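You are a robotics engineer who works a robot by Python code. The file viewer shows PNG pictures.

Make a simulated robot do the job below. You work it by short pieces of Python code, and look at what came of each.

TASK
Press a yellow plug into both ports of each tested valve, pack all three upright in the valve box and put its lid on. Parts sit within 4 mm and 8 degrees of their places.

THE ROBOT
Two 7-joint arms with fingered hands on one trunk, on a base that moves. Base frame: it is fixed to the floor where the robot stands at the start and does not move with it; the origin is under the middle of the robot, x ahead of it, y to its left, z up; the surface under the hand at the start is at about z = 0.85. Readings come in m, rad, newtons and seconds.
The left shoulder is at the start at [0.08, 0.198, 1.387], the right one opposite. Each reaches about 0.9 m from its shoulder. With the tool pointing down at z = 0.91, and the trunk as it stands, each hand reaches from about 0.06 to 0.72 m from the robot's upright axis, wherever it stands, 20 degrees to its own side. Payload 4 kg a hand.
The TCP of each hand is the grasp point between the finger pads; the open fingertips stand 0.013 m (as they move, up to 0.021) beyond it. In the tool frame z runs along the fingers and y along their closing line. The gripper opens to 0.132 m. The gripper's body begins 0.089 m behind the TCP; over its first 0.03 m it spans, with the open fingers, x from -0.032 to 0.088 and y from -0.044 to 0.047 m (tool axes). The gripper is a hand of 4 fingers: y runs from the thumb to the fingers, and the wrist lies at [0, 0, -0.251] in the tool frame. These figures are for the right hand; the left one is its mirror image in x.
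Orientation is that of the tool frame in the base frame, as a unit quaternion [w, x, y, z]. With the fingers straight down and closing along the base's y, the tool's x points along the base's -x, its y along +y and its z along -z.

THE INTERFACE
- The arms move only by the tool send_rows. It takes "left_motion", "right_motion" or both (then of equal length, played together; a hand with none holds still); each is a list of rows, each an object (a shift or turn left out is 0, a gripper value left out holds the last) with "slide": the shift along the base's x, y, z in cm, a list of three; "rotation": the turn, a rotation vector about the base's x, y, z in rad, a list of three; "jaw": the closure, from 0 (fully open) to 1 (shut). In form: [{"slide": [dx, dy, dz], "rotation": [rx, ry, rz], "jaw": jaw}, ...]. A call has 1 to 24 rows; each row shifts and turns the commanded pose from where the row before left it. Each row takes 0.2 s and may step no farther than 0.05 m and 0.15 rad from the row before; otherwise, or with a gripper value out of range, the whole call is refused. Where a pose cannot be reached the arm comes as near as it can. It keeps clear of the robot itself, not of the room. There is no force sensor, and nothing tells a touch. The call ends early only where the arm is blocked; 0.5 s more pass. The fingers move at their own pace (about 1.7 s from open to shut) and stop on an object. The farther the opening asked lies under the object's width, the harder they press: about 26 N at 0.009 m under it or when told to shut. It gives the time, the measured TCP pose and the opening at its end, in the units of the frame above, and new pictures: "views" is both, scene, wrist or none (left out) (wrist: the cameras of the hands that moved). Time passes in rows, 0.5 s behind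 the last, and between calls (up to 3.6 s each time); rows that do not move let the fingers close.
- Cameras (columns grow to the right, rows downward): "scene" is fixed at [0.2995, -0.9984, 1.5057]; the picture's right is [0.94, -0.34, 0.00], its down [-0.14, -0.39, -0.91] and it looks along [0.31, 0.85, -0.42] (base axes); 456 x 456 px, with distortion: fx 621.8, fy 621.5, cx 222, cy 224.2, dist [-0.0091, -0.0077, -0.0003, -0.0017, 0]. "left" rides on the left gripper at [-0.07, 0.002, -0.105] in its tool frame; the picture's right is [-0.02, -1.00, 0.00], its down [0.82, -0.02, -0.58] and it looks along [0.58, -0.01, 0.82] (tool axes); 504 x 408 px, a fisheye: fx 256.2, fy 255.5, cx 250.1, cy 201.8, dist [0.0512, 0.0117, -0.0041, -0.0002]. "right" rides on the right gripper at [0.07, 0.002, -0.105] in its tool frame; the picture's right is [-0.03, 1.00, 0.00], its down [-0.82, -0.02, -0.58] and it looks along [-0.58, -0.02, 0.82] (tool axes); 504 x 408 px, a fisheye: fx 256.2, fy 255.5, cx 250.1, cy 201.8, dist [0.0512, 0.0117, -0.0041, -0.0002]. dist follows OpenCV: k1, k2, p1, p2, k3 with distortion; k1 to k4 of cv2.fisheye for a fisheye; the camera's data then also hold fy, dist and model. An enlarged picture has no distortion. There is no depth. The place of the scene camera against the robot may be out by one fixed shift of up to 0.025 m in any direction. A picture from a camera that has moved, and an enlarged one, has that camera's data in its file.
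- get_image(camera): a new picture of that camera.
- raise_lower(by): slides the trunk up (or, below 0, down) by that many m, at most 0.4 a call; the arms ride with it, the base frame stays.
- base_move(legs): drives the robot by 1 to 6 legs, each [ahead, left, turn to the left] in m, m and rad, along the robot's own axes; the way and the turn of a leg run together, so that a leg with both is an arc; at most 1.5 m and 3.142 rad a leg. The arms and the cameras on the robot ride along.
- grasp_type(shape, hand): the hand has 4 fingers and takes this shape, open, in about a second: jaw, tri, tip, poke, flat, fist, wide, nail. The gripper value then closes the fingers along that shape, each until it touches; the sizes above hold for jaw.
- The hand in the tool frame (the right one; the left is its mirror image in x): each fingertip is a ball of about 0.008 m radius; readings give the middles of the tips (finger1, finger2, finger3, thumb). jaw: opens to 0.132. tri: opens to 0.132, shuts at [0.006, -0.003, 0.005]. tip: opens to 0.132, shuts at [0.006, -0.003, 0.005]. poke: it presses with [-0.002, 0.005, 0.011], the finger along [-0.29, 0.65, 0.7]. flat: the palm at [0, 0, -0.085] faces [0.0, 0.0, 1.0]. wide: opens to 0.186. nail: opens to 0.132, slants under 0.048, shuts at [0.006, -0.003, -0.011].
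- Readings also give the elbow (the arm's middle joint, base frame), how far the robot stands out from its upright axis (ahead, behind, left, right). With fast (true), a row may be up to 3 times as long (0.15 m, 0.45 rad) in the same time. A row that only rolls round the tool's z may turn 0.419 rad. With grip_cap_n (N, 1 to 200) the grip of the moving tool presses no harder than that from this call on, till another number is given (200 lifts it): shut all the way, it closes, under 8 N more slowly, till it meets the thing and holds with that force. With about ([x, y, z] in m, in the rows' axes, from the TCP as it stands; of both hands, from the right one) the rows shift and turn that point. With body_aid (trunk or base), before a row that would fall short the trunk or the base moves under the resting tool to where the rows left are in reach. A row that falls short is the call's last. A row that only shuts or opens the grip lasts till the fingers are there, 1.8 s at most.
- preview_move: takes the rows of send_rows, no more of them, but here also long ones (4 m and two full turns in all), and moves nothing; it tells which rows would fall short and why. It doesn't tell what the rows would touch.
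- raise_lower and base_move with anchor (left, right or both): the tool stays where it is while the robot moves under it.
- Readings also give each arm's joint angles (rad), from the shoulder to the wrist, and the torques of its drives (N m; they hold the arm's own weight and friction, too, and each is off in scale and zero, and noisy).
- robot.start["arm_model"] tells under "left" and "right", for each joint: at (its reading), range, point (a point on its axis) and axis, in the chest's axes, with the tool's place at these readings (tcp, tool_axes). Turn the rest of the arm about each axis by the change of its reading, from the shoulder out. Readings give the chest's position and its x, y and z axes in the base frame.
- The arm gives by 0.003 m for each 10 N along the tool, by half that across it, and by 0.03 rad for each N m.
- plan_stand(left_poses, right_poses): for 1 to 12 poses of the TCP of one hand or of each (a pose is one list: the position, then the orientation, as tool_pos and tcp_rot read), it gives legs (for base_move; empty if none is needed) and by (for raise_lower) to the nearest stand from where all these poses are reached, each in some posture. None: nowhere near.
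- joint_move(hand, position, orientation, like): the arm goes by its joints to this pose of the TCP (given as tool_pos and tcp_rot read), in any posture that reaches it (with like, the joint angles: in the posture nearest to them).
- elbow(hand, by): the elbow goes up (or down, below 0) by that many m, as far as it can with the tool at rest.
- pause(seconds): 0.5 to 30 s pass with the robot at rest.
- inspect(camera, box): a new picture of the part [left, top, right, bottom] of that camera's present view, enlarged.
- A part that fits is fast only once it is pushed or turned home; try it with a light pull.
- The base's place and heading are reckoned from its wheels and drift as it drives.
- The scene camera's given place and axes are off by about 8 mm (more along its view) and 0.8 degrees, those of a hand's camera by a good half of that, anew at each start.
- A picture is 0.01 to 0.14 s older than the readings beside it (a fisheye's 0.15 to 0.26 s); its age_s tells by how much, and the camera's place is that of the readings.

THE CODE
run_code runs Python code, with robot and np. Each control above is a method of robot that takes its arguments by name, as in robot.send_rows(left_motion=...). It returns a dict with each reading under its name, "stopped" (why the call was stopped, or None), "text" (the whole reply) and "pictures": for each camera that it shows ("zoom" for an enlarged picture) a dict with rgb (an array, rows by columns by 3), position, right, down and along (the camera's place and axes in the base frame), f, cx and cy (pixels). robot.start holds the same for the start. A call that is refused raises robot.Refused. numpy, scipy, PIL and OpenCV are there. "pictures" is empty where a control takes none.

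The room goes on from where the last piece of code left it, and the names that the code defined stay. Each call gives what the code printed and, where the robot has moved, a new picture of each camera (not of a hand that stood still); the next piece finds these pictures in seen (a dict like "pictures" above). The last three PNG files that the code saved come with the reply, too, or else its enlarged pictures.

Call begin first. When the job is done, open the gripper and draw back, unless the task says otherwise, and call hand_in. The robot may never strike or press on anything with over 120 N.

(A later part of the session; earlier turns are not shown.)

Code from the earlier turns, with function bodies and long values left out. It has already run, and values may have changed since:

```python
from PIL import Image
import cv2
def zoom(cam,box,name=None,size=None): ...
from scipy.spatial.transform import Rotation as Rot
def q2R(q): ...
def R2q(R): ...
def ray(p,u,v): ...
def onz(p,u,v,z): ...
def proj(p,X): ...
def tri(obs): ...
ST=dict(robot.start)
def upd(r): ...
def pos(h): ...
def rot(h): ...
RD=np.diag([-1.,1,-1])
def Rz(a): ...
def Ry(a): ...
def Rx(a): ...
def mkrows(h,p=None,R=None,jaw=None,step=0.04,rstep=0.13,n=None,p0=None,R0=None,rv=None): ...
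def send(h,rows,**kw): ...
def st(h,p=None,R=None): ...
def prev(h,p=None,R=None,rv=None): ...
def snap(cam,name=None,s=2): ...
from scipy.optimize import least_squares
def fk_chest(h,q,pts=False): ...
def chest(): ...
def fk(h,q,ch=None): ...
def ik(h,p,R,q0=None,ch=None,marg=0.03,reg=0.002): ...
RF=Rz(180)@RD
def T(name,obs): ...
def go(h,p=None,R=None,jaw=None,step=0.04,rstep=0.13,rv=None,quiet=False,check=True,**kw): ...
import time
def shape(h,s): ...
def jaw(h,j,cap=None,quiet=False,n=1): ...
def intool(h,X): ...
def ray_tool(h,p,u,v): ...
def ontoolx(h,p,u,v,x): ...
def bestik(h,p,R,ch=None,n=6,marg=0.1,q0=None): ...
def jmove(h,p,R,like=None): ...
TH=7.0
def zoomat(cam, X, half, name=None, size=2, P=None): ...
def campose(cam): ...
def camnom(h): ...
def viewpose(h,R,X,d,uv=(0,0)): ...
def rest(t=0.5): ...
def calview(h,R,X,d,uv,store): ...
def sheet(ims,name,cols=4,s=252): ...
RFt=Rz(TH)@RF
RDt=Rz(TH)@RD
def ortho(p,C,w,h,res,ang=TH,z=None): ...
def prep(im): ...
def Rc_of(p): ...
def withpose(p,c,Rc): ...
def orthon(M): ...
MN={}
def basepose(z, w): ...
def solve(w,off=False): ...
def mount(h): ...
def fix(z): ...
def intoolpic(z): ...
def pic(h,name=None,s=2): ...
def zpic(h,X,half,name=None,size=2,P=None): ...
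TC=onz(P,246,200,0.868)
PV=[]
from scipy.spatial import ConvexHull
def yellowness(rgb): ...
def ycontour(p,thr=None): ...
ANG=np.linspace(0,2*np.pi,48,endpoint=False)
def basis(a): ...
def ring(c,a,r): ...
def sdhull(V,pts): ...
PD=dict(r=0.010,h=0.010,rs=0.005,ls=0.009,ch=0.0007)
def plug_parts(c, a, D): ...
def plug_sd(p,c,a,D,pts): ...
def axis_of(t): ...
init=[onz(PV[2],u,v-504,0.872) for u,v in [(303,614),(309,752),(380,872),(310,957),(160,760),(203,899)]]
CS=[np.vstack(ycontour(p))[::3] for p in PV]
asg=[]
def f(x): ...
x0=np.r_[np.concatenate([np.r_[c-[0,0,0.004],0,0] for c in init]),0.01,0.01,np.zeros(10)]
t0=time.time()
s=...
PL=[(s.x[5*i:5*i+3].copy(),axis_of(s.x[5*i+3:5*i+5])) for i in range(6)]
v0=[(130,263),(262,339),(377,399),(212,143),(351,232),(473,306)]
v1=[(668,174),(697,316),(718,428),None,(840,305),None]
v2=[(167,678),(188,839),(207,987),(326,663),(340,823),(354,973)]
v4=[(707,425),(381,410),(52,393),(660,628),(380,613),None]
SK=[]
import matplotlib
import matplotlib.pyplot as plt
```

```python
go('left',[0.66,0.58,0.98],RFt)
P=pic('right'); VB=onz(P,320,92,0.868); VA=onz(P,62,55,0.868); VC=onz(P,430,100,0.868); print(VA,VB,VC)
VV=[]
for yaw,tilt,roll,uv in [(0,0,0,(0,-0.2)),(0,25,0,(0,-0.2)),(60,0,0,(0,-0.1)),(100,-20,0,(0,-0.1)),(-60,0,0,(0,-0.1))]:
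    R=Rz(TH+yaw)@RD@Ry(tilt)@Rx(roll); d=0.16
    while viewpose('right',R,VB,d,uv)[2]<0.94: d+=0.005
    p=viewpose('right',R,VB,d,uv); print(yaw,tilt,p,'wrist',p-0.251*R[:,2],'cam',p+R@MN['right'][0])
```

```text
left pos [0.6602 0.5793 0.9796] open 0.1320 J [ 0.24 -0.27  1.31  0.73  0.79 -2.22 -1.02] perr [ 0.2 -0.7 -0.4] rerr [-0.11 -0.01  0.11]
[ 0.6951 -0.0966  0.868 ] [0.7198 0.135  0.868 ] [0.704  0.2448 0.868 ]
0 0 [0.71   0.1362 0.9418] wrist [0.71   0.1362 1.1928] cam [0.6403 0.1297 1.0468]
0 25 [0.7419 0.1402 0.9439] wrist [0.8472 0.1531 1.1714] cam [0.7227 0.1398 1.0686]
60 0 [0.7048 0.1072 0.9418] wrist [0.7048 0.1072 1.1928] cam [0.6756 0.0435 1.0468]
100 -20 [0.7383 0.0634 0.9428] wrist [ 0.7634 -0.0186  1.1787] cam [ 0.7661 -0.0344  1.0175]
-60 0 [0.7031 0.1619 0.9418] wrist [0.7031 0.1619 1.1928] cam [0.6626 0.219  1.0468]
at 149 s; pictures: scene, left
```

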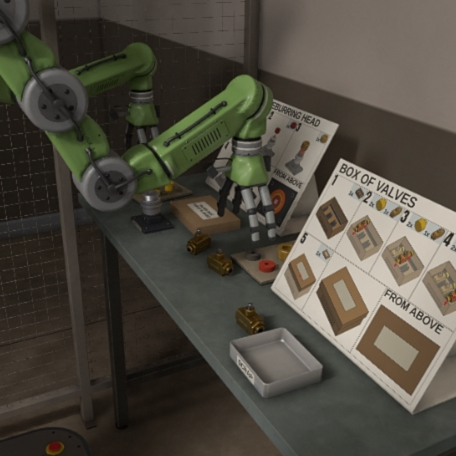

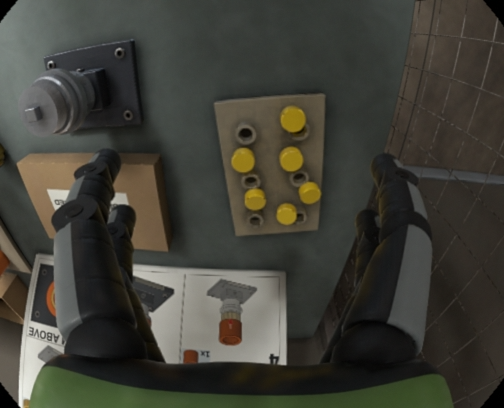

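```python
for yaw,tilt,roll,uv in [(-60,0,0,(0,-0.1)),(0,0,0,(0,-0.2)),(0,25,0,(0,-0.2)),(60,0,0,(0,-0.1)),(95,-20,0,(0,-0.1))]:
    R=Rz(TH+yaw)@RD@Ry(tilt)@Rx(roll); d=0.16
    while viewpose('right',R,VB,d,uv)[2]<0.94: d+=0.005
    go('right',viewpose('right',R,VB,d,uv),R); rest()
    VV.append(zpic('right',VB+[0,0,0.004],62))
def bright(a,g=0.7): return (255*(a/255.)**g).astype(np.uint8)
sheet([bright(z['rgb']) for z in VV[:4]],'a.png',2,756); sheet([bright(VV[4]['rgb'])],'b.png',1,1008)
```

```text
right pos [0.7027 0.1614 0.9393] open 0.1319 J [-0.18  0.36 -0.22  1.85  2.06  2.62  1.72] perr [-0.4 -0.5 -2.5] rerr [0.05 0.1  0.02]
right pos [0.7124 0.1356 0.9427] open 0.1319 J [-0.12  0.34 -0.18  1.83  2.05  2.64  0.59] perr [ 2.4 -0.6  0.9] rerr [-0.24  0.1  -0.  ]
right pos [0.7405 0.1389 0.9444] open 0.1319 J [-0.09  0.86 -0.35  1.11  1.92  2.83  0.41] perr [-1.4 -1.3  0.5] rerr [-0.21 -0.14 -0.02]
right pos [0.7045 0.1057 0.9421] open 0.1319 J [-0.05  0.45 -0.48  1.99  2.1   2.57 -0.47] perr [-0.3 -1.5  0.3] rerr [-0.09  0.35  0.32]
right pos [0.7307 0.062  0.9406] open 0.1319 J [ 0.26  0.56 -0.48  1.79  2.43  2.61 -1.29] perr [-1.3 -0.1 -2.2] rerr [ 0.14  0.05 -0.04]
at 165 s; pictures: scene, right, a.png, b.png
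```

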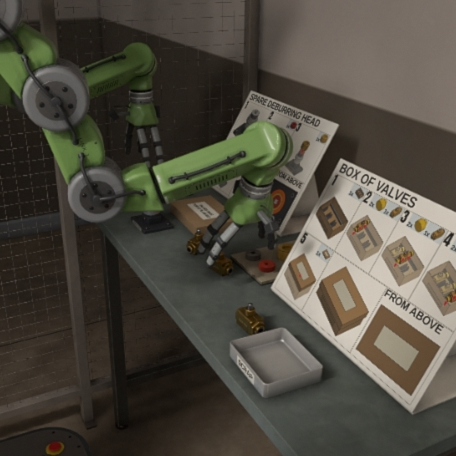

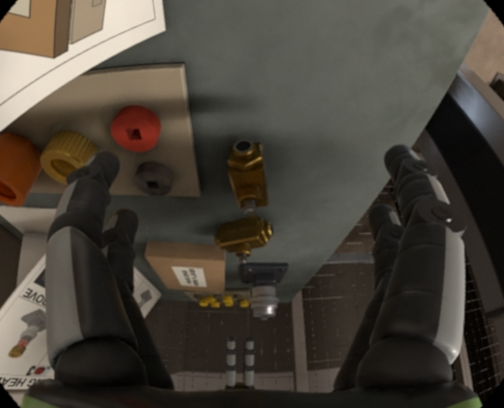

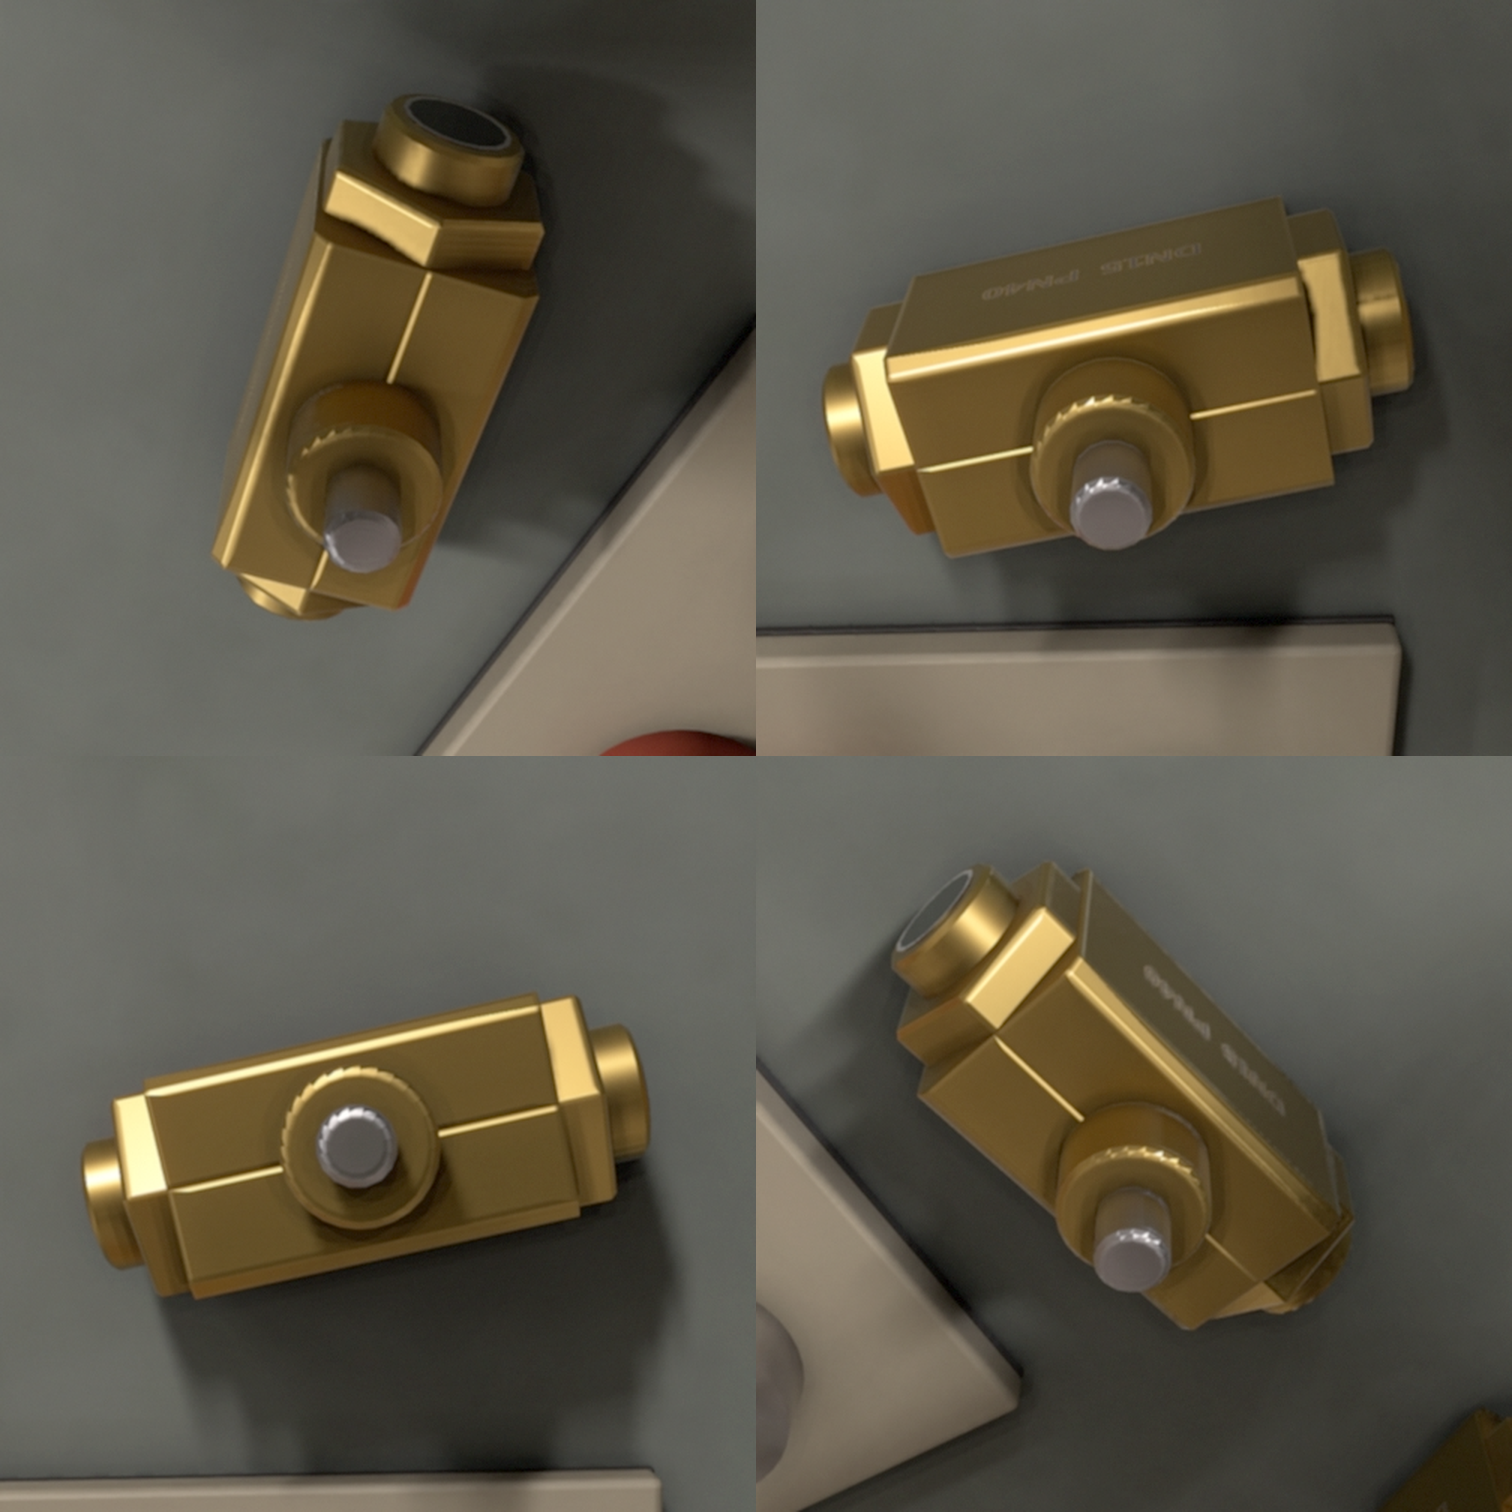

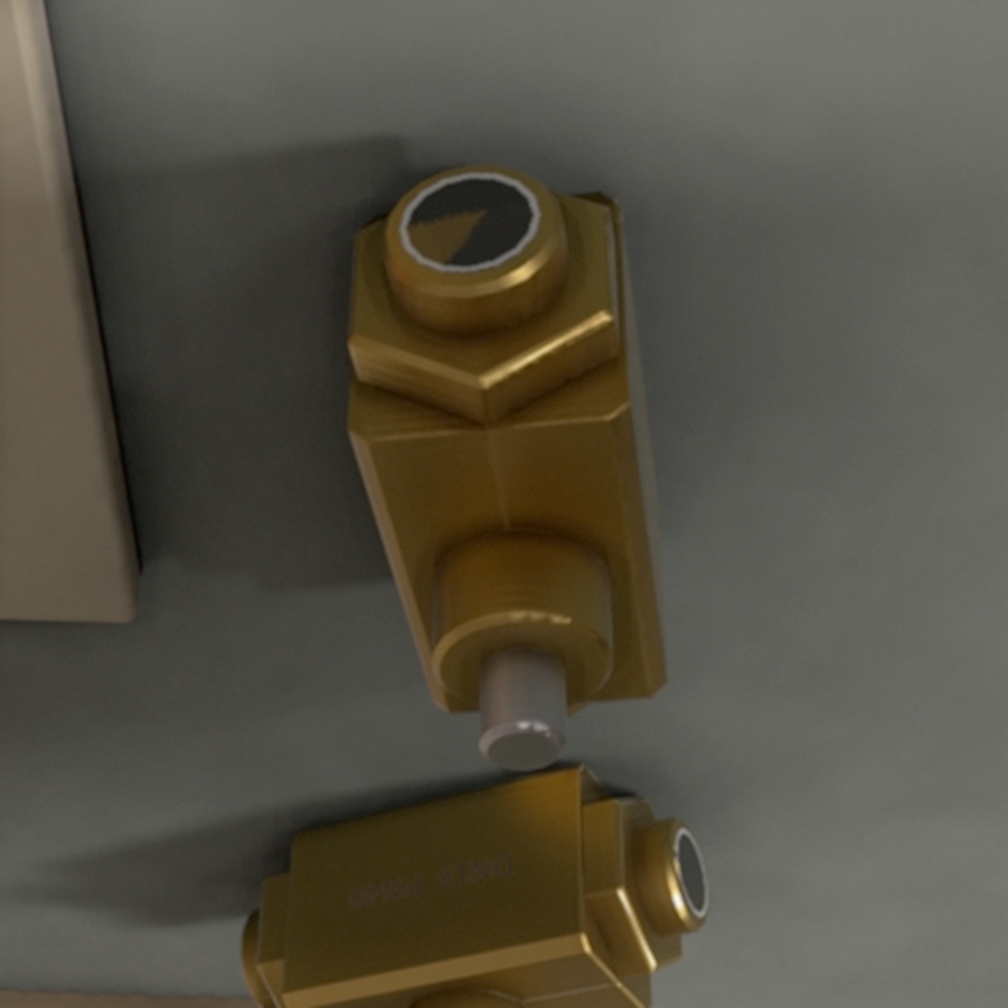

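```python
def sv(i,x,y):
    if i==4: return (VV[4],(x+.5)/2-.5,(y+.5)/2-.5)
    return (VV[i],((x-756*(i%2))+.5)/1.5-.5,((y-756*(i//2))+.5)/1.5-.5)
K={}
K['stem']=T('stem',[sv(0,362,546),sv(1,1110,518),sv(2,357,1148),sv(3,1133,1263),sv(4,522,747)])
K['hex+']=T('hex+',[sv(0,440,224),sv(1,1363,376),sv(2,602,1099)])
K['hex-']=T('hex-',[sv(1,880,475),sv(2,131,1197),sv(3,966,997),sv(4,485,383)])
K['rid+']=T('rid+',[sv(0,428,270),sv(1,1318,392),sv(2,558,1108)])
K['rid-']=T('rid-',[sv(1,918,472),sv(2,172,1191),sv(3,997,1037),sv(4,490,426)])
K['port-']=T('port-',[sv(3,934,911),sv(4,470,222)])
K['bot-']=T('bot-',[sv(1,916,277),sv(3,1090,871),sv(4,622,208)])
K['far-']=T('far-',[sv(2,194,1299),sv(3,918,1094),sv(4,349,428)])
K['near-']=T('near-',[sv(1,887,357),sv(3,1081,956),sv(4,630,404)])
K['hexs-']=T('hexs-',[sv(1,853,354),sv(2,116,1103),sv(3,1045,909),sv(4,608,317)])
ax=K['rid+']-K['rid-']; ax[2]=0; ax/=np.linalg.norm(ax); O=(K['rid+']+K['rid-'])/2; O[2]=0.849
Rv=np.array([ax,np.cross([0,0,1],ax),[0,0,1]]).T
print(O,np.degrees(np.arctan2(ax[1],ax[0])))
for k,v in K.items(): print(k,Rv.T@(v-O)*1000)
```

```text
stem [0.7191 0.1328 0.9043] [0.4 0.1 0.8 0.8 0.4]
hex+ [0.71   0.1619 0.8813] [0.5 0.2 0.6]
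hex- [0.7281 0.1043 0.8814] [0.6 0.6 0.7 0.6]
rid+ [0.7119 0.1567 0.8825] [0.3 0.1 0.3]
rid- [0.7267 0.1095 0.8825] [0.5 0.7 0.5 0.6]
port- [0.7302 0.0972 0.8672] [0.1 0.1]
bot- [0.713  0.1051 0.8537] [0.3 0.2 0.1]
far- [0.7399 0.1134 0.881 ] [0.8 0.6 0.4]
near- [0.713  0.1051 0.881 ] [0.2 0.3 0.1]
hexs- [0.7162 0.1003 0.8743] [0.2 0.8 0.5 0.3]
[0.7193 0.1331 0.849 ] 107.38537644452008
stem [-0.162   0.2764 55.2996]
hex+ [30.2665  0.2533 32.2909]
hex- [-30.1018   0.2528  32.4235]
rid+ [24.7088 -0.     33.5112]
rid- [-24.7088  -0.      33.5073]
port- [-37.4847   0.306   18.2216]
bot- [-24.8399  14.3942   4.6562]
far- [-24.9125 -13.7955  31.951 ]
near- [-24.8172  14.4166  31.9824]
hexs- [-30.3859  12.7481  25.2533]
at 165 s; pictures: none, as the robot has not moved
```

```python
def circ(c,a,r,n=36):
    a,t,b=basis(np.array(a,float)); th=np.linspace(0,2*np.pi,n,endpoint=False)
    return np.array(c)+r*(np.cos(th)[:,None]*t+np.sin(th)[:,None]*b), -np.sin(th)[:,None]*t+np.cos(th)[:,None]*b
def seg(a,b,n=8):
    a=np.array(a,float); b=np.array(b,float); s=(np.arange(n)+.5)/n
    return a+(b-a)*s[:,None], np.tile((b-a)/np.linalg.norm(b-a),(n,1))
def cylsil(c0,c1,r,cam,n=3):
    c0=np.array(c0,float); c1=np.array(c1,float); a=(c1-c0)/np.linalg.norm(c1-c0); v=cam-c0; v=v-a*(v@a); d=np.linalg.norm(v)
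    if d<r*1.05: return []
    v/=d; w=np.cross(a,v); cs=r/d; sn=np.sqrt(1-cs*cs)
    return [seg(c0+r*(cs*v+s*sn*w),c1+r*(cs*v+s*sn*w),n) for s in(1,-1)]
def hull_eq(P): 
    e=ConvexHull(P).equations; return np.unique(np.round(e,5),axis=0)
def visible(X,cam,solids,eps=0.35):
    vis=np.ones(len(X),bool); D=cam-X
    for eq in solids:
        num=-(X@eq[:,:3].T+eq[:,3]+eps); den=D@eq[:,:3].T
        with np.errstate(divide='ignore',invalid='ignore'): t=num/den
        tmax=np.where(den>1e-9,t,np.inf).min(1); tmin=np.where(den<-1e-9,t,-np.inf).max(1)
        par=((abs(den)<=1e-9)&(num<0)).any(1)
        vis&=~((np.maximum(tmin,0)<np.minimum(tmax,1))&~par)
    return vis
VD=dict(L=25,W=14.05,H=15.2,c=1.5,hx=30.4,hr=14.5,br=9,px=37.5,rr=6.3,nr=9,nz=26,sr=4.3,sz=37)
def valve_solids(D):
    cs=[(sy*D['W'],sz*(D['H']-D['c'])) for sy in(1,-1) for sz in(1,-1)]+[(sy*(D['W']-D['c']),sz*D['H']) for sy in(1,-1) for sz in(1,-1)]
    S=[hull_eq(np.array([(x,y,z) for x in(-D['L'],D['L']) for y,z in cs]))]
    hx=[(D['hr']*np.sin(k*np.pi/3),D['hr']*np.cos(k*np.pi/3)) for k in range(6)]
    S.append(hull_eq(np.array([(x,y,z) for x in(-D['hx'],D['hx']) for y,z in hx])))
    S.append(hull_eq(np.vstack([circ((x,0,0),(1,0,0),D['br'],20)[0] for x in(-D['px']+1,D['px']-1)]+[circ((x,0,0),(1,0,0),D['br']-1,20)[0] for x in(-D['px'],D['px'])])))
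    S.append(hull_eq(np.vstack([circ((0,0,z),(0,0,1),D['nr'],20)[0] for z in(0,D['nz'])])))
    S.append(hull_eq(np.vstack([circ((0,0,z),(0,0,1),D['sr'],16)[0] for z in(0,D['sz'])])))
    return S
def valve_edges(D,cam):
    E=[]; L,W,H,c=D['L'],D['W'],D['H'],D['c']
    for sy in(1,-1):
        for sz in(1,-1):
            E.append(seg((-L,sy*W,sz*(H-c)),(L,sy*W,sz*(H-c)),14))
        for sx in(1,-1): E.append(seg((sx*L,sy*W,-H+c),(sx*L,sy*W,H-c),7))
    hx=[(D['hr']*np.sin(k*np.pi/3),D['hr']*np.cos(k*np.pi/3)) for k in range(7)]
    for sx in(1,-1):
        for sz in(1,-1): E.append(seg((sx*L,-W+c,sz*H),(sx*L,W-c,sz*H),7))
        for k in range(6):
            E.append(seg((sx*D['hx'],*hx[k]),(sx*D['hx'],*hx[k+1]),4)); E.append(seg((sx*(L+.5),*hx[k]),(sx*(D['hx']-.5),*hx[k]),2))
        E.append(circ((sx*D['px'],0,0),(1,0,0),D['rr'],28))
        E+=cylsil((sx*(D['hx']+1),0,0),(sx*(D['px']-1),0,0),D['br'],cam)
    E+=cylsil((0,0,H+1),(0,0,D['nz']-1),D['nr'],cam); E+=cylsil((0,0,D['nz']+1),(0,0,D['sz']-1),D['sr'],cam)
    E.append(circ((0,0,D['nz']-0.7),(0,0,1),D['nr']-0.1,24)); E.append(circ((0,0,D['sz']-0.7),(0,0,1),D['sr']-0.1,16))
    return np.vstack([e[0] for e in E]),np.vstack([e[1] for e in E])
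def gradimg(p,sig=1.0):
    key='_g%g'%sig
    if key not in p: p[key]=cv2.GaussianBlur(np.sqrt(p['rgb'].astype(np.float32)+4)*16,(0,0),sig)
    return p[key]
def edge_search(p,uv,nrm,rad,sig=1.0,ming=1.0):
    g=gradimg(p,sig); s=np.arange(-rad-1,rad+1.01,0.5); tn=np.c_[-nrm[:,1],nrm[:,0]]; prof=0
    for k in(-1.5,0,1.5):
        Q=(uv+k*tn)[:,None]+nrm[:,None]*s[None,:,None]
        prof=prof+cv2.remap(g,Q[...,0].astype(np.float32),Q[...,1].astype(np.float32),cv2.INTER_LINEAR,borderMode=cv2.BORDER_REPLICATE)/3
    d=np.linalg.norm(prof[:,2:]-prof[:,:-2],axis=2); ss=s[1:-1]
    pk=np.zeros_like(d); pk[:,1:-1]=np.where((d[:,1:-1]>=d[:,2:])&(d[:,1:-1]>=d[:,:-2]),d[:,1:-1],0)
    k=(np.sqrt(pk)*np.exp(-0.5*(ss/(rad*0.7))**2)).argmax(1); i=np.arange(len(k)); kk=np.clip(k,1,len(ss)-2)
    a,b,c=d[i,kk-1],d[i,kk],d[i,kk+1]; off=ss[kk]+0.25*(a-c)/np.minimum(a-2*b+c,-1e-6)
    H,W=g.shape[:2]; ok=(pk[i,k]>ming)&(uv[:,0]>3)&(uv[:,1]>3)&(uv[:,0]<W-4)&(uv[:,1]<H-4)
    return off,ok,b
def fit_edges(pics,model,x0,sig0,rads=(12,8,5,3,3),px=1.0,mask=None,verbose=True,shift=0.0):
    # model(x,pic)->(X,T,vis) world/pic-frame metres; sig0: prior sigma; shift: per-picture image shift sigma (px)
    x0=np.array(x0,float); sig0=np.array(sig0,float); n=len(x0); y=np.zeros(n+2*len(pics))
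    for rad in rads:
        M=[]
        for j,p in enumerate(pics):
            X,Tn,vis=model(x0+y[:n]*sig0,p,True); sh=y[n+2*j:n+2*j+2]*shift
            uv=proj(p,X)+sh; t=proj(p,X+Tn*1e-4)+sh-uv; ln=np.linalg.norm(t,axis=1); t/=np.maximum(ln,1e-9)[:,None]; nr=np.c_[-t[:,1],t[:,0]]
            off,ok,g=edge_search(p,uv,nr,rad); ok&=vis&(ln>0.25*ln.max())
            if mask is not None: ok&=mask(p,uv)
            M.append((ok,uv+nr*off[:,None],nr))
        def f(y):
            r=[]
            for j,(p,(ok,tg,nr)) in enumerate(zip(pics,M)):
                X=model(x0+y[:n]*sig0,p,False)[0]; sh=y[n+2*j:n+2*j+2]*shift
                e=((proj(p,X)+sh-tg)*nr).sum(1)[ok]/max(px,rad/4)
                r.append(np.sign(e)*np.sqrt(np.log1p(e*e)))
            return np.r_[np.concatenate(r),y]
        s=least_squares(f,y,max_nfev=8,diff_step=None); y=s.x
    e=s.fun[:-len(y)]; sd=np.sqrt(np.diag(np.linalg.inv(s.jac.T@s.jac)))[:n]*sig0
    if verbose: print('n',len(e),'med px',round(float(np.median(abs(e)))*px,2),'shifts',np.round(y[n:]*shift,1))
    fit_edges.shifts=(y[n:]*shift).reshape(-1,2)
    return x0+y[:n]*sig0,sd
def overlay(p,uv,s=2,col=(0,255,255),im=None,g=0.7):
    if im is None: im=cv2.resize(bright(p['rgb'],g),None,fx=s,fy=s,interpolation=cv2.INTER_CUBIC)
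    for u,v in np.atleast_2d(uv): 
        if abs(u)<5000 and abs(v)<5000: cv2.circle(im,(int(((u+.5)*s-.5)*16),int(((v+.5)*s-.5)*16)),22,col,-1,cv2.LINE_AA,4)
    return im
VS=valve_solids(VD)
def valve_model(pose,D=None):
    def m(x,p,wantvis):
        c,R=pose(x); DD=D(x) if D else VD
        cam=R.T@(p['position']-c)*1000; X,Tn=valve_edges(DD,cam)
        return c+X@R.T/1000,Tn@R.T,(visible(X,cam,VS) if wantvis else None)
    return m
def tablepose(x): return np.array(x[:3]),Rz(x[3])
keys=list(VD)
m=valve_model(tablepose,lambda x:dict(zip(keys,x[4:])))
t0=time.time()
x,sd=fit_edges(VV,m,[0.7193,0.1331,0.8672,107.4]+[VD[k] for k in keys],[.002,.002,.002,2]+[0.6]*len(keys),shift=2.0,rads=(8,5,3,3))
print(time.time()-t0,x[:4],dict(zip(keys,np.round(x[4:],2))))
ims=[]
for p,sh in zip(VV,fit_edges.shifts):
    X,_,vis=m(x,p,True); ims.append(overlay(p,proj(p,X[vis])+sh))
sheet([ims[i] for i in(0,1,3,4)],'a.png',2,756)
```

```text
n 892 med px 0.51 shifts [-0.8  1.4  0.2 -1.   0.9  1.5  3.3 -2.3  3.4  1.7]
20.600319385528564 [  0.7194   0.1329   0.8669 108.0366] {'L': np.float64(25.1), 'W': np.float64(13.92), 'H': np.float64(15.63), 'c': np.float64(1.31), 'hx': np.float64(30.54), 'hr': np.float64(15.14), 'br': np.float64(8.9), 'px': np.float64(37.52), 'rr': np.float64(5.98), 'nr': np.float64(9.57), 'nz': np.float64(27.35), 'sr': np.float64(4.55), 'sz': np.float64(37.28)}
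at 165 s; pictures: a.png
```

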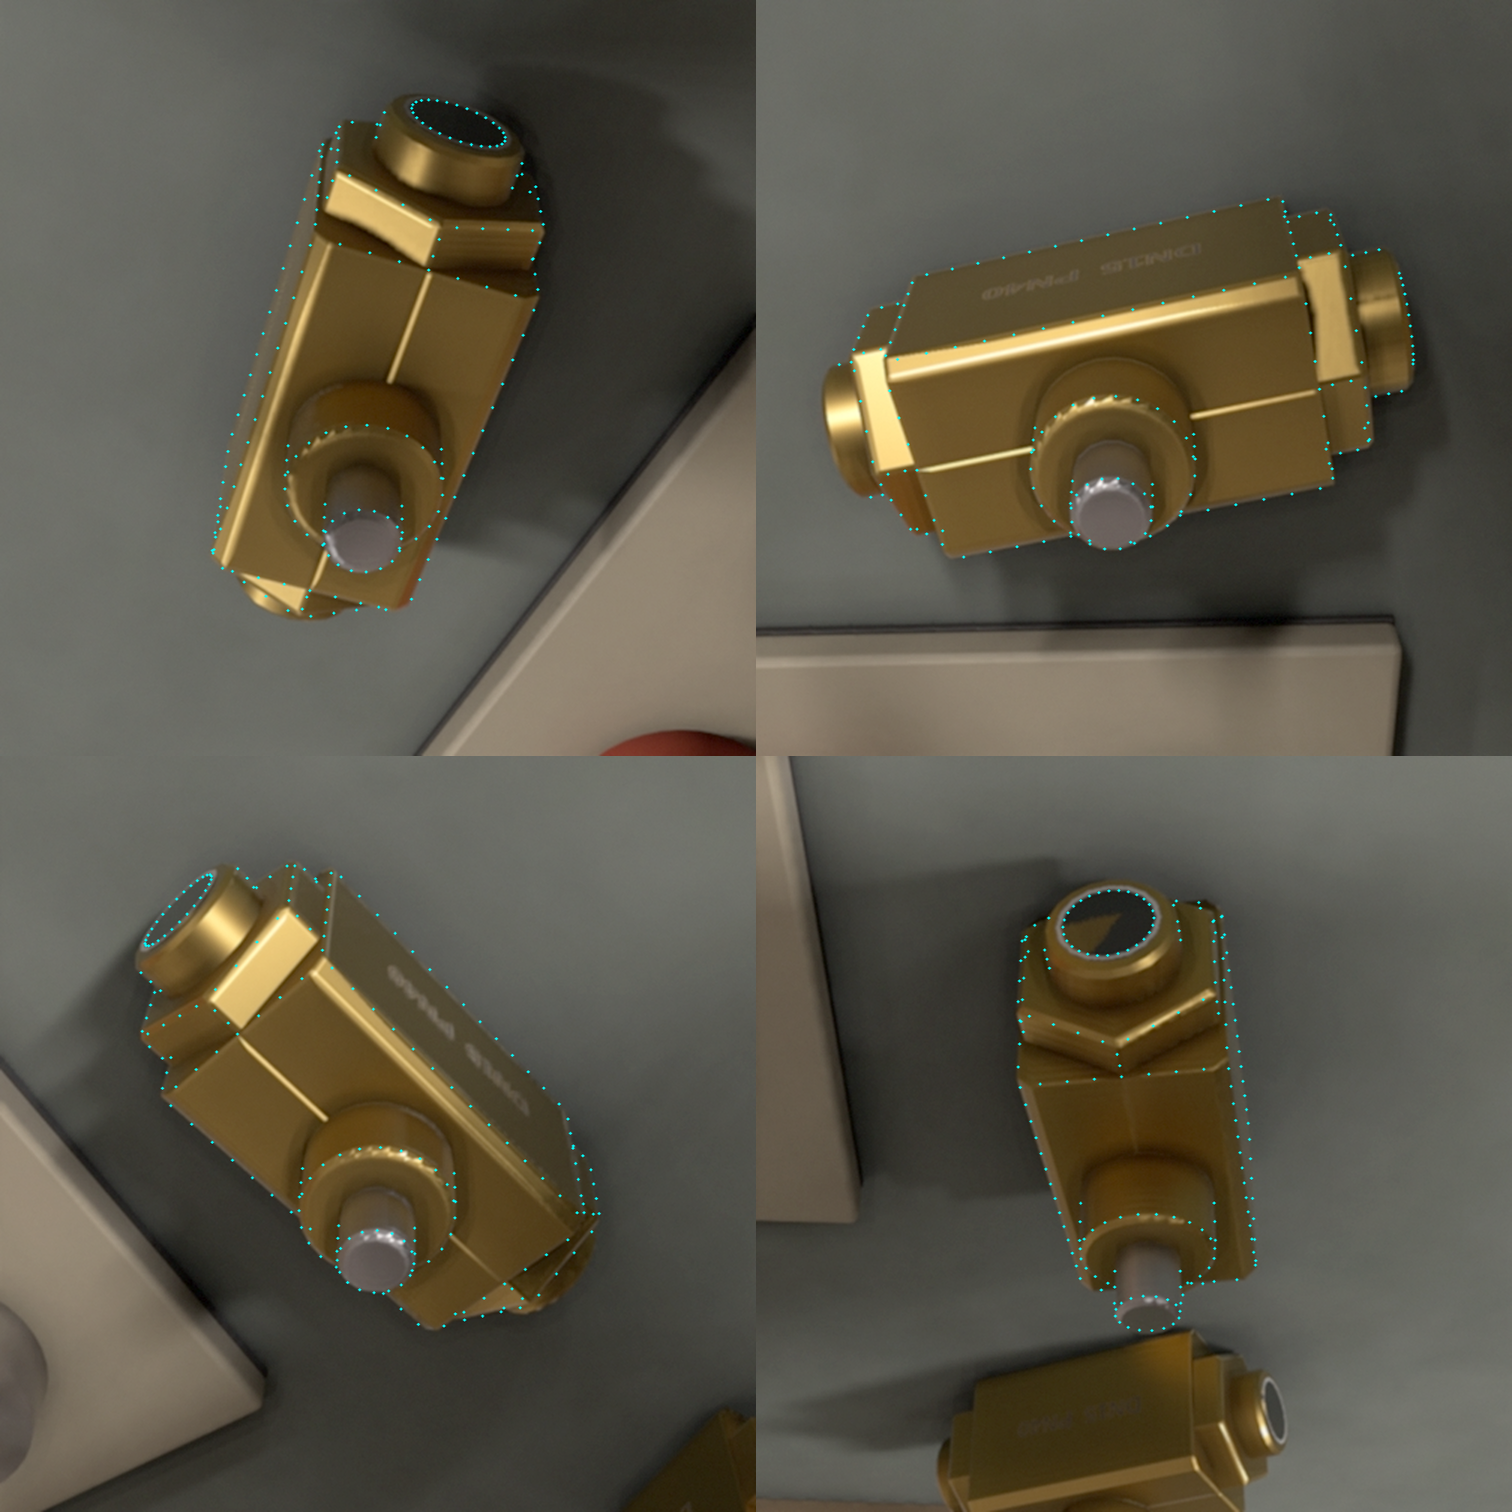

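```python
VD=dict(zip(keys,[float(v) for v in x[4:]])); VS=valve_solids(VD); VB=np.array(x[:4])
Wt=Rz(TH)
def Vconf(C,lean=60,yaw=0):
    W=Rz(TH+yaw); RR=W@Rx(lean)@Rz(-90)@RD
    pR=np.array(C)-RR@[0,0,0.005]
    a=RR[:,0]
    zL=-a*np.cos(np.radians(30))-RR[:,2]*np.sin(np.radians(30)); xL=a*np.sin(np.radians(30))-RR[:,2]*np.cos(np.radians(30))
    RL=np.array([xL,np.cross(zL,xL),zL]).T
    pL=np.array(C)+a*0.0435-RL@[-0.018,0,0.005]
    return pR,RR,pL,RL
pR,RR,pL,RL=Vconf([0.66,0.15,0.97]); print(pR,RR,pL,RL,sep='\n')
print(ik('right',pR,RR,[0,0.3,-0.3,1.9,2.2,2.5,2.0]))
for q0 in ([0.1,-0.2,1.2,0.8,0.8,-2.2,-2.4],[0.1,-0.2,1.2,0.8,0,-2.0,-2.0]): print(ik('left',pL,RL,q0))
```

```text
[0.6605 0.1457 0.9725]
[[-0.0609  0.9925 -0.1055]
 [ 0.4963  0.1219  0.8596]
 [ 0.866   0.     -0.5   ]]
[0.6579 0.167  1.0258]
[[ 0.0609 -0.9925  0.1055]
 [-0.4963 -0.1219 -0.8596]
 [ 0.866  -0.     -0.5   ]]
(array([ 0.3761,  0.3753, -0.3661,  1.7351,  2.8323,  2.8323,  1.7893]), 0.03359716351777083)
(array([-0.2401, -0.4249,  1.1275,  0.933 ,  1.5307, -1.6729, -2.4568]), 1.730942681477257e-07)
(array([-0.2401, -0.4126,  1.0961,  0.9634,  1.5324, -1.6806, -2.4438]), 3.281213135441166e-07)
at 165 s; pictures: none, as the robot has not moved
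```

```python
go('right',[0.73,0.05,0.96],Rz(TH+40)@RD)
go('right',[0.75,-0.03,0.985],Rz(TH)@RD)
q0=np.array(ST['right_joint angles']); print(q0)
qA=np.array([0.55,0.35,-0.4,1.95,1.57,0.45,0.0]); qB=qA.copy(); qB[5]=-0.45
qC,e=ik('right',np.array([0.70,-0.05,0.98]),RDt,[0.3,0.5,-0.4,1.8,1.2,-2.7,-1.0]); print(qC,e)
for a,b in((q0,qA),(qA,qB),(qB,qC)):
    for s_ in np.linspace(0,1,6):
        p,R=fk('right',a+(b-a)*s_); print(p,R[:,2])
```

```text
right pos [0.7315 0.0515 0.9598] open 0.1319 J [ 0.09  0.48 -0.38  1.93  1.97  2.73 -0.39] perr [ 1.5  1.5 -0.2] rerr [-0.21 -0.09 -0.08]
right pos [ 0.7498 -0.0304  0.9844] open 0.1319 J [ 0.28  0.55 -0.33  1.85  1.84  2.88 -0.02] perr [-0.2 -0.4 -0.6] rerr [ 0.58 -0.08 -0.23]
[ 0.281  0.545 -0.33   1.852  1.838  2.882 -0.016]
[ 0.3348  0.4471 -0.4238  2.0582  1.2672 -2.8323 -0.6384] 0.010281862330387971
[ 0.747  -0.0327  0.9872] [ 0.0035  0.0114 -0.9999]
[ 0.7376 -0.1646  0.995 ] [ 0.024  -0.4287 -0.9031]
[ 0.7389 -0.269   1.0461] [ 0.0935 -0.7654 -0.6367]
[ 0.7549 -0.3288  1.1192] [ 0.2272 -0.9313 -0.2848]
[ 0.7852 -0.3385  1.1877] [ 0.4231 -0.9049  0.046 ]
[ 0.8229 -0.3046  1.2268] [ 0.6525 -0.7126  0.2577]
[ 0.8229 -0.3046  1.2268] [ 0.6525 -0.7126  0.2577]
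[ 0.8464 -0.275   1.2373] [ 0.7459 -0.5951  0.2991]
[ 0.8666 -0.242   1.2426] [ 0.8262 -0.4635  0.3201]
[ 0.8829 -0.2064  1.2426] [ 0.8909 -0.322   0.3202]
[ 0.8947 -0.1695  1.2373] [ 0.9379 -0.175   0.2993]
[ 0.9017 -0.1324  1.227 ] [ 0.9657 -0.0275  0.2581]
[ 0.9017 -0.1324  1.227 ] [ 0.9657 -0.0275  0.2581]
[ 0.903  -0.022   1.1872] [0.9333 0.3554 0.0501]
[0.8692 0.0494 1.1173] [ 0.7655  0.5805 -0.2775]
[0.8134 0.0656 1.0416] [ 0.5143  0.5839 -0.6281]
[0.7525 0.027  0.9864] [ 0.2471  0.3671 -0.8968]
[ 0.7025 -0.0505  0.9729] [ 0.0272 -0.0059 -0.9996]
at 169 s; pictures: scene, right
```

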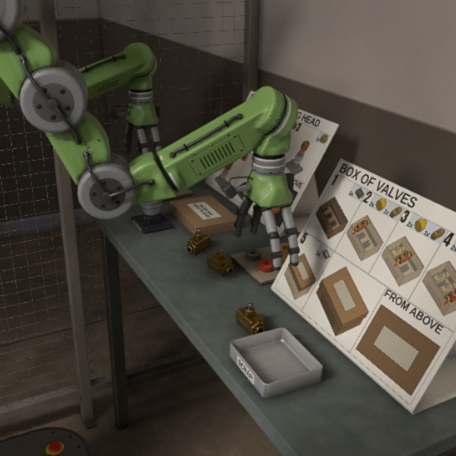

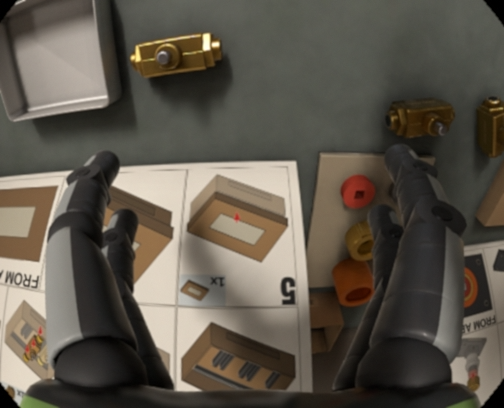

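```python
def follow(h,qs,check=True):
    P_=[fk(h,q) for q in qs]; rows=[]
    for (p0,R0_),(p1,R1_) in zip(P_[:-1],P_[1:]): rows+=mkrows(h,p1,R1_,p0=p0,R0=R0_)
    for i in range(0,len(rows),24):
        t=robot.preview_move(**{h+'_motion':rows[i:i+24]})['text']
        if 'every row is in reach' not in t: print(t); return False
        r=send(h,rows[i:i+24]); st(h)
        if r['stopped']: return False
    return True
qA=np.array([0.62,0.2,-0.4,2.1,1.57,0.5,0.0]); qB=qA.copy(); qB[5]=-0.6
qB2=np.array([0.62,0.25,-0.4,2.05,1.3,-2.0,-0.6])
for a,b in((q0,qA),(qA,qB),(qB,qB2)):
    for s_ in np.linspace(0,1,5):
        p,R=fk('right',a+(b-a)*s_); print(p,R[:,2])
jaw('right',0.6)
follow('right',[q0+(qA-q0)*s_ for s_ in np.linspace(0,1,23)])
```

```text
[ 0.747  -0.0327  0.9872] [ 0.0035  0.0114 -0.9999]
[ 0.7205 -0.1966  0.998 ] [ 0.0236 -0.5177 -0.8552]
[ 0.7072 -0.3104  1.069 ] [ 0.1102 -0.8693 -0.4819]
[ 0.717  -0.3513  1.157 ] [ 0.2983 -0.953  -0.0522]
[ 0.7466 -0.3228  1.214 ] [ 0.5712 -0.7841  0.2427]
[ 0.7466 -0.3228  1.214 ] [ 0.5712 -0.7841  0.2427]
[ 0.7856 -0.2805  1.23  ] [ 0.726  -0.6157  0.3062]
[ 0.817  -0.23    1.2339] [ 0.8511 -0.4146  0.3219]
[ 0.8387 -0.175   1.2256] [ 0.9371 -0.1958  0.2887]
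[ 0.8488 -0.1197  1.2056] [0.9776 0.0241 0.2091]
[ 0.8488 -0.1197  1.2056] [0.9776 0.0241 0.2091]
[ 0.8495 -0.0623  1.155 ] [0.9655 0.2604 0.0058]
[ 0.8294 -0.0245  1.0892] [ 0.8707  0.4187 -0.258 ]
[ 0.7895 -0.0119  1.02  ] [ 0.6972  0.4763 -0.5357]
[ 0.7337 -0.0262  0.9597] [ 0.4606  0.4274 -0.778 ]
jaw 0.6 0.0515 [[0.0182, 0.033, 0.0064], [-0.0179, 0.0334, 0.0064], [-0.0179, -0.0342, 0.0049], [0.018, -0.035, 0.0058]]
right pos [ 0.7485 -0.3218  1.213 ] open 0.0520 J [ 0.62  0.12 -0.25  2.03  1.58  0.5  -0.01]
at 176 s; pictures: scene, right
```

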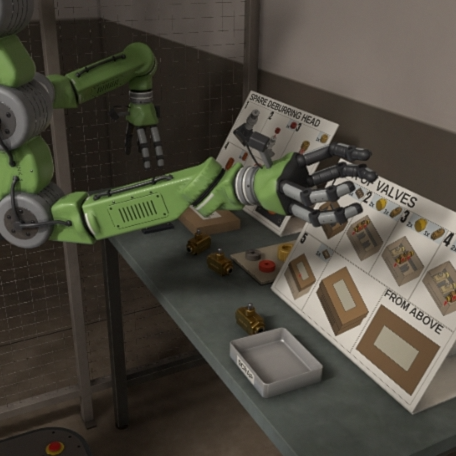

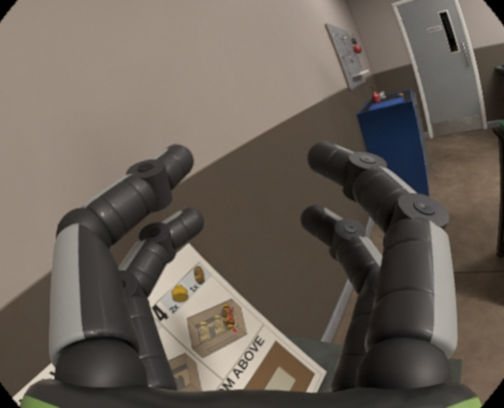

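```python
q1=np.array(ST['right_joint angles']); q2=q1.copy(); q2[5]=-0.7
follow('right',[q1+(q2-q1)*s_ for s_ in np.linspace(0,1,21)])
```

```text
right pos [ 0.8526 -0.0993  1.1956] open 0.0520 J [ 0.62  0.21 -0.41  2.09  1.61 -0.71 -0.04]
at 181 s; pictures: scene, right
```

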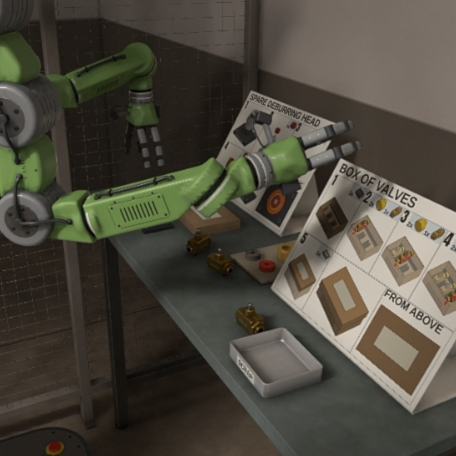

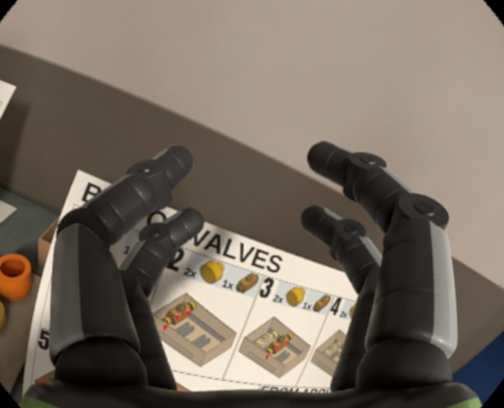

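```python
q1=np.array(ST['right_joint angles'])
q2,e=ik('right',pR+[0,0,0.02],RR,[0.35,0.3,-0.35,1.9,2.0,-2.2,0.3]); print(q2,e)
for s_ in np.linspace(0,1,7):
    p,R=fk('right',q1+(q2-q1)*s_); print(p,R[:,2])
```

```text
[ 0.3912  0.3406 -0.3661  1.7774  2.1922 -2.6641  1.083 ] 5.707725544702983e-07
[ 0.8482 -0.1012  1.197 ] [0.9773 0.1078 0.1822]
[ 0.8471 -0.0209  1.1664] [0.9131 0.3988 0.0844]
[0.8243 0.0493 1.1346] [ 0.7636  0.6454 -0.0192]
[0.786  0.1031 1.1015] [ 0.5539  0.8226 -0.1286]
[0.7402 0.1368 1.0668] [ 0.3165  0.9164 -0.2451]
[0.6958 0.1502 1.0303] [ 0.086   0.9253 -0.3694]
[0.6605 0.1457 0.9925] [-0.1055  0.8596 -0.5   ]
at 181 s; pictures: none, as the robot has not moved
```

```python
follow('right',[q1+(q2-q1)*s_ for s_ in np.linspace(0,1,23)])
def vgrasp(V,side=1):
    # tool x along +axis (side=1) or -axis; finger tips at the height of the port axis
    R=Rz(V[3]+(180 if side==1 else 0))@RD
    return np.array(V[:3])+[0,0,0.005],R
pg,Rg=vgrasp(VB,1); print(pg,Rg)
go('right',pg+[0,0,0.06],Rg); rest()
def fitvalve(pics,V,name='a.png',sig=(.004,.004,.0007,4),rads=(20,12,6,3,3)):
    m=valve_model(tablepose); x,sd=fit_edges(pics,m,V,sig,rads=rads)
    print('valve',x,'d',(x-V)[:3]*1000)
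    X,_,vis=m(x,pics[0],True)
    if name: Image.fromarray(overlay(pics[0],proj(pics[0],X[vis]))).save(name)
    return x
z=zpic('right',VB[:3],62); V=fitvalve([z],VB)
```

```text
right pos [0.6642 0.1485 0.9928] open 0.0520 J [ 0.39  0.37 -0.43  1.84  2.22 -2.69  1.13]
[0.7194 0.1329 0.8719] [[-0.3096  0.9509  0.    ]
 [ 0.9509  0.3096  0.    ]
 [ 0.      0.     -1.    ]]
right pos [0.7187 0.1333 0.9318] open 0.0520 J [-0.11  0.41 -0.27  1.85  1.09 -2.63  1.01] perr [-0.7  0.4 -0.1] rerr [-0.05  0.32 -0.22]
n 157 med px 0.51 shifts [0. 0.]
valve [  0.7196   0.134    0.8672 107.9236] d [0.2322 1.0623 0.2811]
at 189 s; pictures: scene, right, a.png
```

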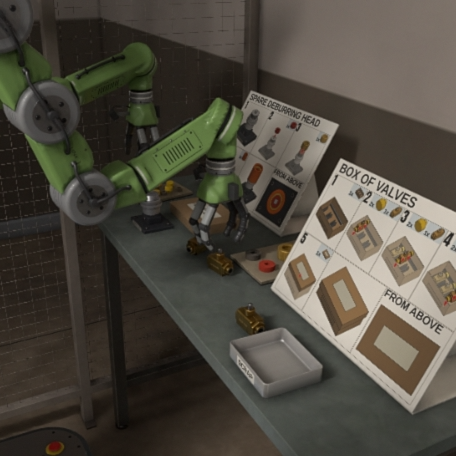

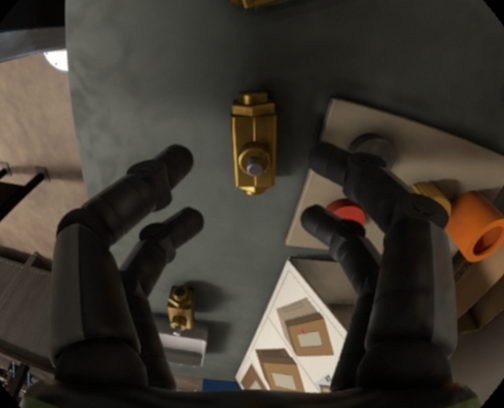

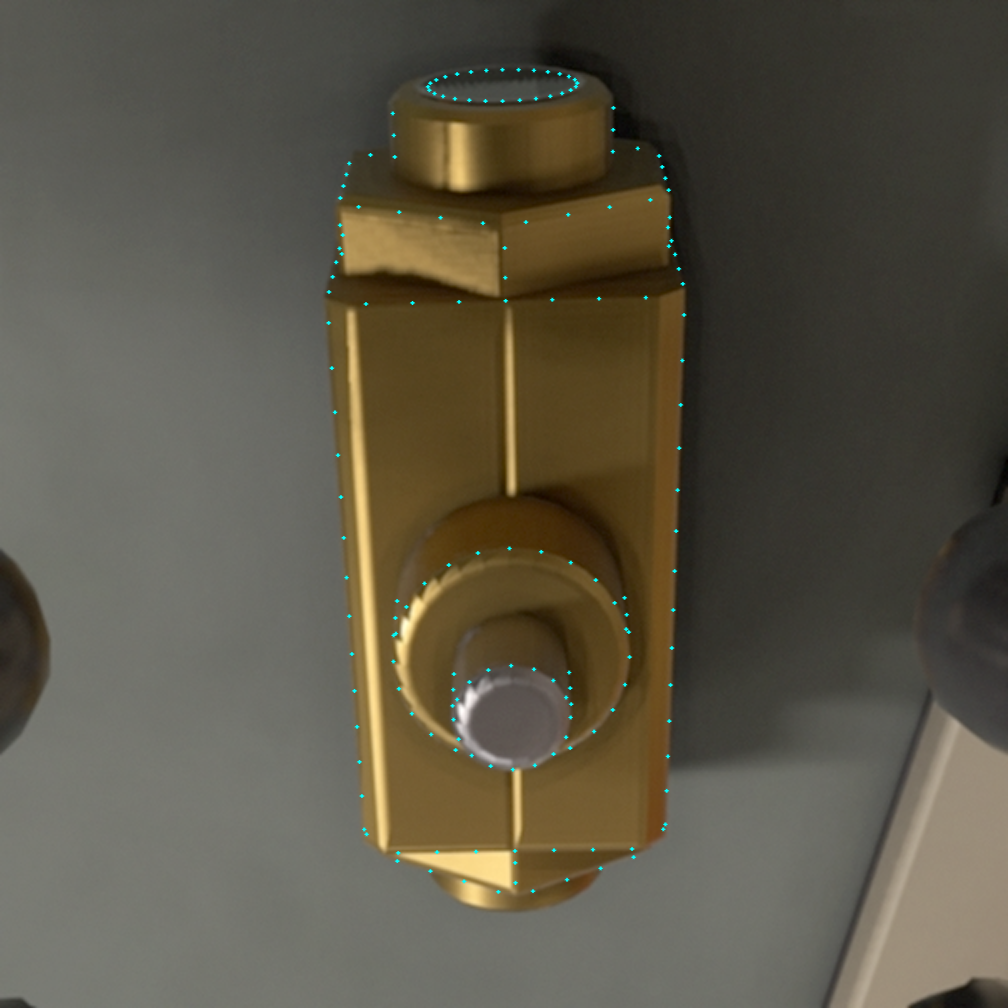

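```python
def mv(h,d=(0,0,0),rv=(0,0,0),step=0.04,rstep=0.13,n=None,jawv=None,quiet=False,check=True,**kw):
    rows=mkrows(h,np.array(d,float),None,jawv,step,rstep,n=n,p0=np.zeros(3),rv=rv)
    if check:
        pr=rows if len(rows)<=24 else mkrows(h,np.array(d,float),None,None,n=24,p0=np.zeros(3),rv=rv)
        t=robot.preview_move(**{h+'_motion':pr})['text']
        if 'every row is in reach' not in t: raise RuntimeError('not moved: '+t)
    r=send(h,rows,**kw)
    if not quiet: st(h)
    if r.get('stopped'): raise RuntimeError('stopped')
    return r
def rvec(R1,R0): return Rot.from_matrix(R1@R0.T).as_rotvec()
pg,Rg=vgrasp((V+VB)/2,1)
mv('right',pg-z['TP'],rvec(Rg,z['TR']),step=0.015)
jaw('right',1,cap=10); jaw('right',1,cap=200); rest()
print(ST['right_opening'],ST['right_fingertips'])
mv('right',[0,0,0.05],step=0.015); rest()
def handpose(x): return np.array(x[:3]),Rot.from_rotvec(np.radians(x[3:6])).as_matrix()@np.diag([1.,-1,-1])
def ztool(h,X,half):
    m=mount(h); P=dict(robot.start['pictures'][h]); P=withpose(P,*m)
    return fix(zoomat(h,X,half,P=P))
def inhand_valve(h='right',x0=(0,0,0.005,0,0,0),name='a.png',sig=(.002,.001,.002,2,2,1.5)):
    z=ztool(h,np.array(x0[:3])+[0.008,0,-0.008],90); p=intoolpic(z)
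    m=valve_model(handpose); x,sd=fit_edges([p],m,x0,sig,rads=(12,8,5,3,3))
    print('in hand',x[:3]*1000,x[3:],'sd',sd[:3]*1000,sd[3:])
    X,_,vis=m(x,p,True)
    if name: Image.fromarray(overlay(p,proj(p,X[vis]))).save(name)
    return x
VH=inhand_valve()
```

```text
right pos [0.7173 0.1329 0.8716] open 0.0520 J [-0.11  0.39 -0.29  1.72  0.84 -2.3   0.76]
jaw 1 0.024 [[0.0178, 0.0207, 0.0052], [-0.0176, 0.0203, 0.0063], [-0.0184, -0.0206, 0.0052], [0.0184, -0.0201, 0.0055]]
jaw 1 0.022 [[0.0182, 0.0188, 0.0045], [-0.0182, 0.0182, 0.0051], [-0.0185, -0.0188, 0.0049], [0.0178, -0.0194, 0.0055]]
0.022 [[0.0182, 0.0188, 0.0045], [-0.0182, 0.0182, 0.0051], [-0.0173, -0.0193, 0.0036], [0.0191, -0.0189, 0.0049]]
right pos [0.7185 0.1337 0.9217] open 0.0220 J [-0.11  0.39 -0.23  1.84  1.14 -2.68  1.05]
n 159 med px 0.55 shifts [0. 0.]
in hand [0.2905 0.0593 4.0956] [0.328  0.2294 0.839 ] sd [0.0594 0.0498 0.0985] [0.1341 0.1252 0.089 ]
at 195 s; pictures: scene, right, a.png
```

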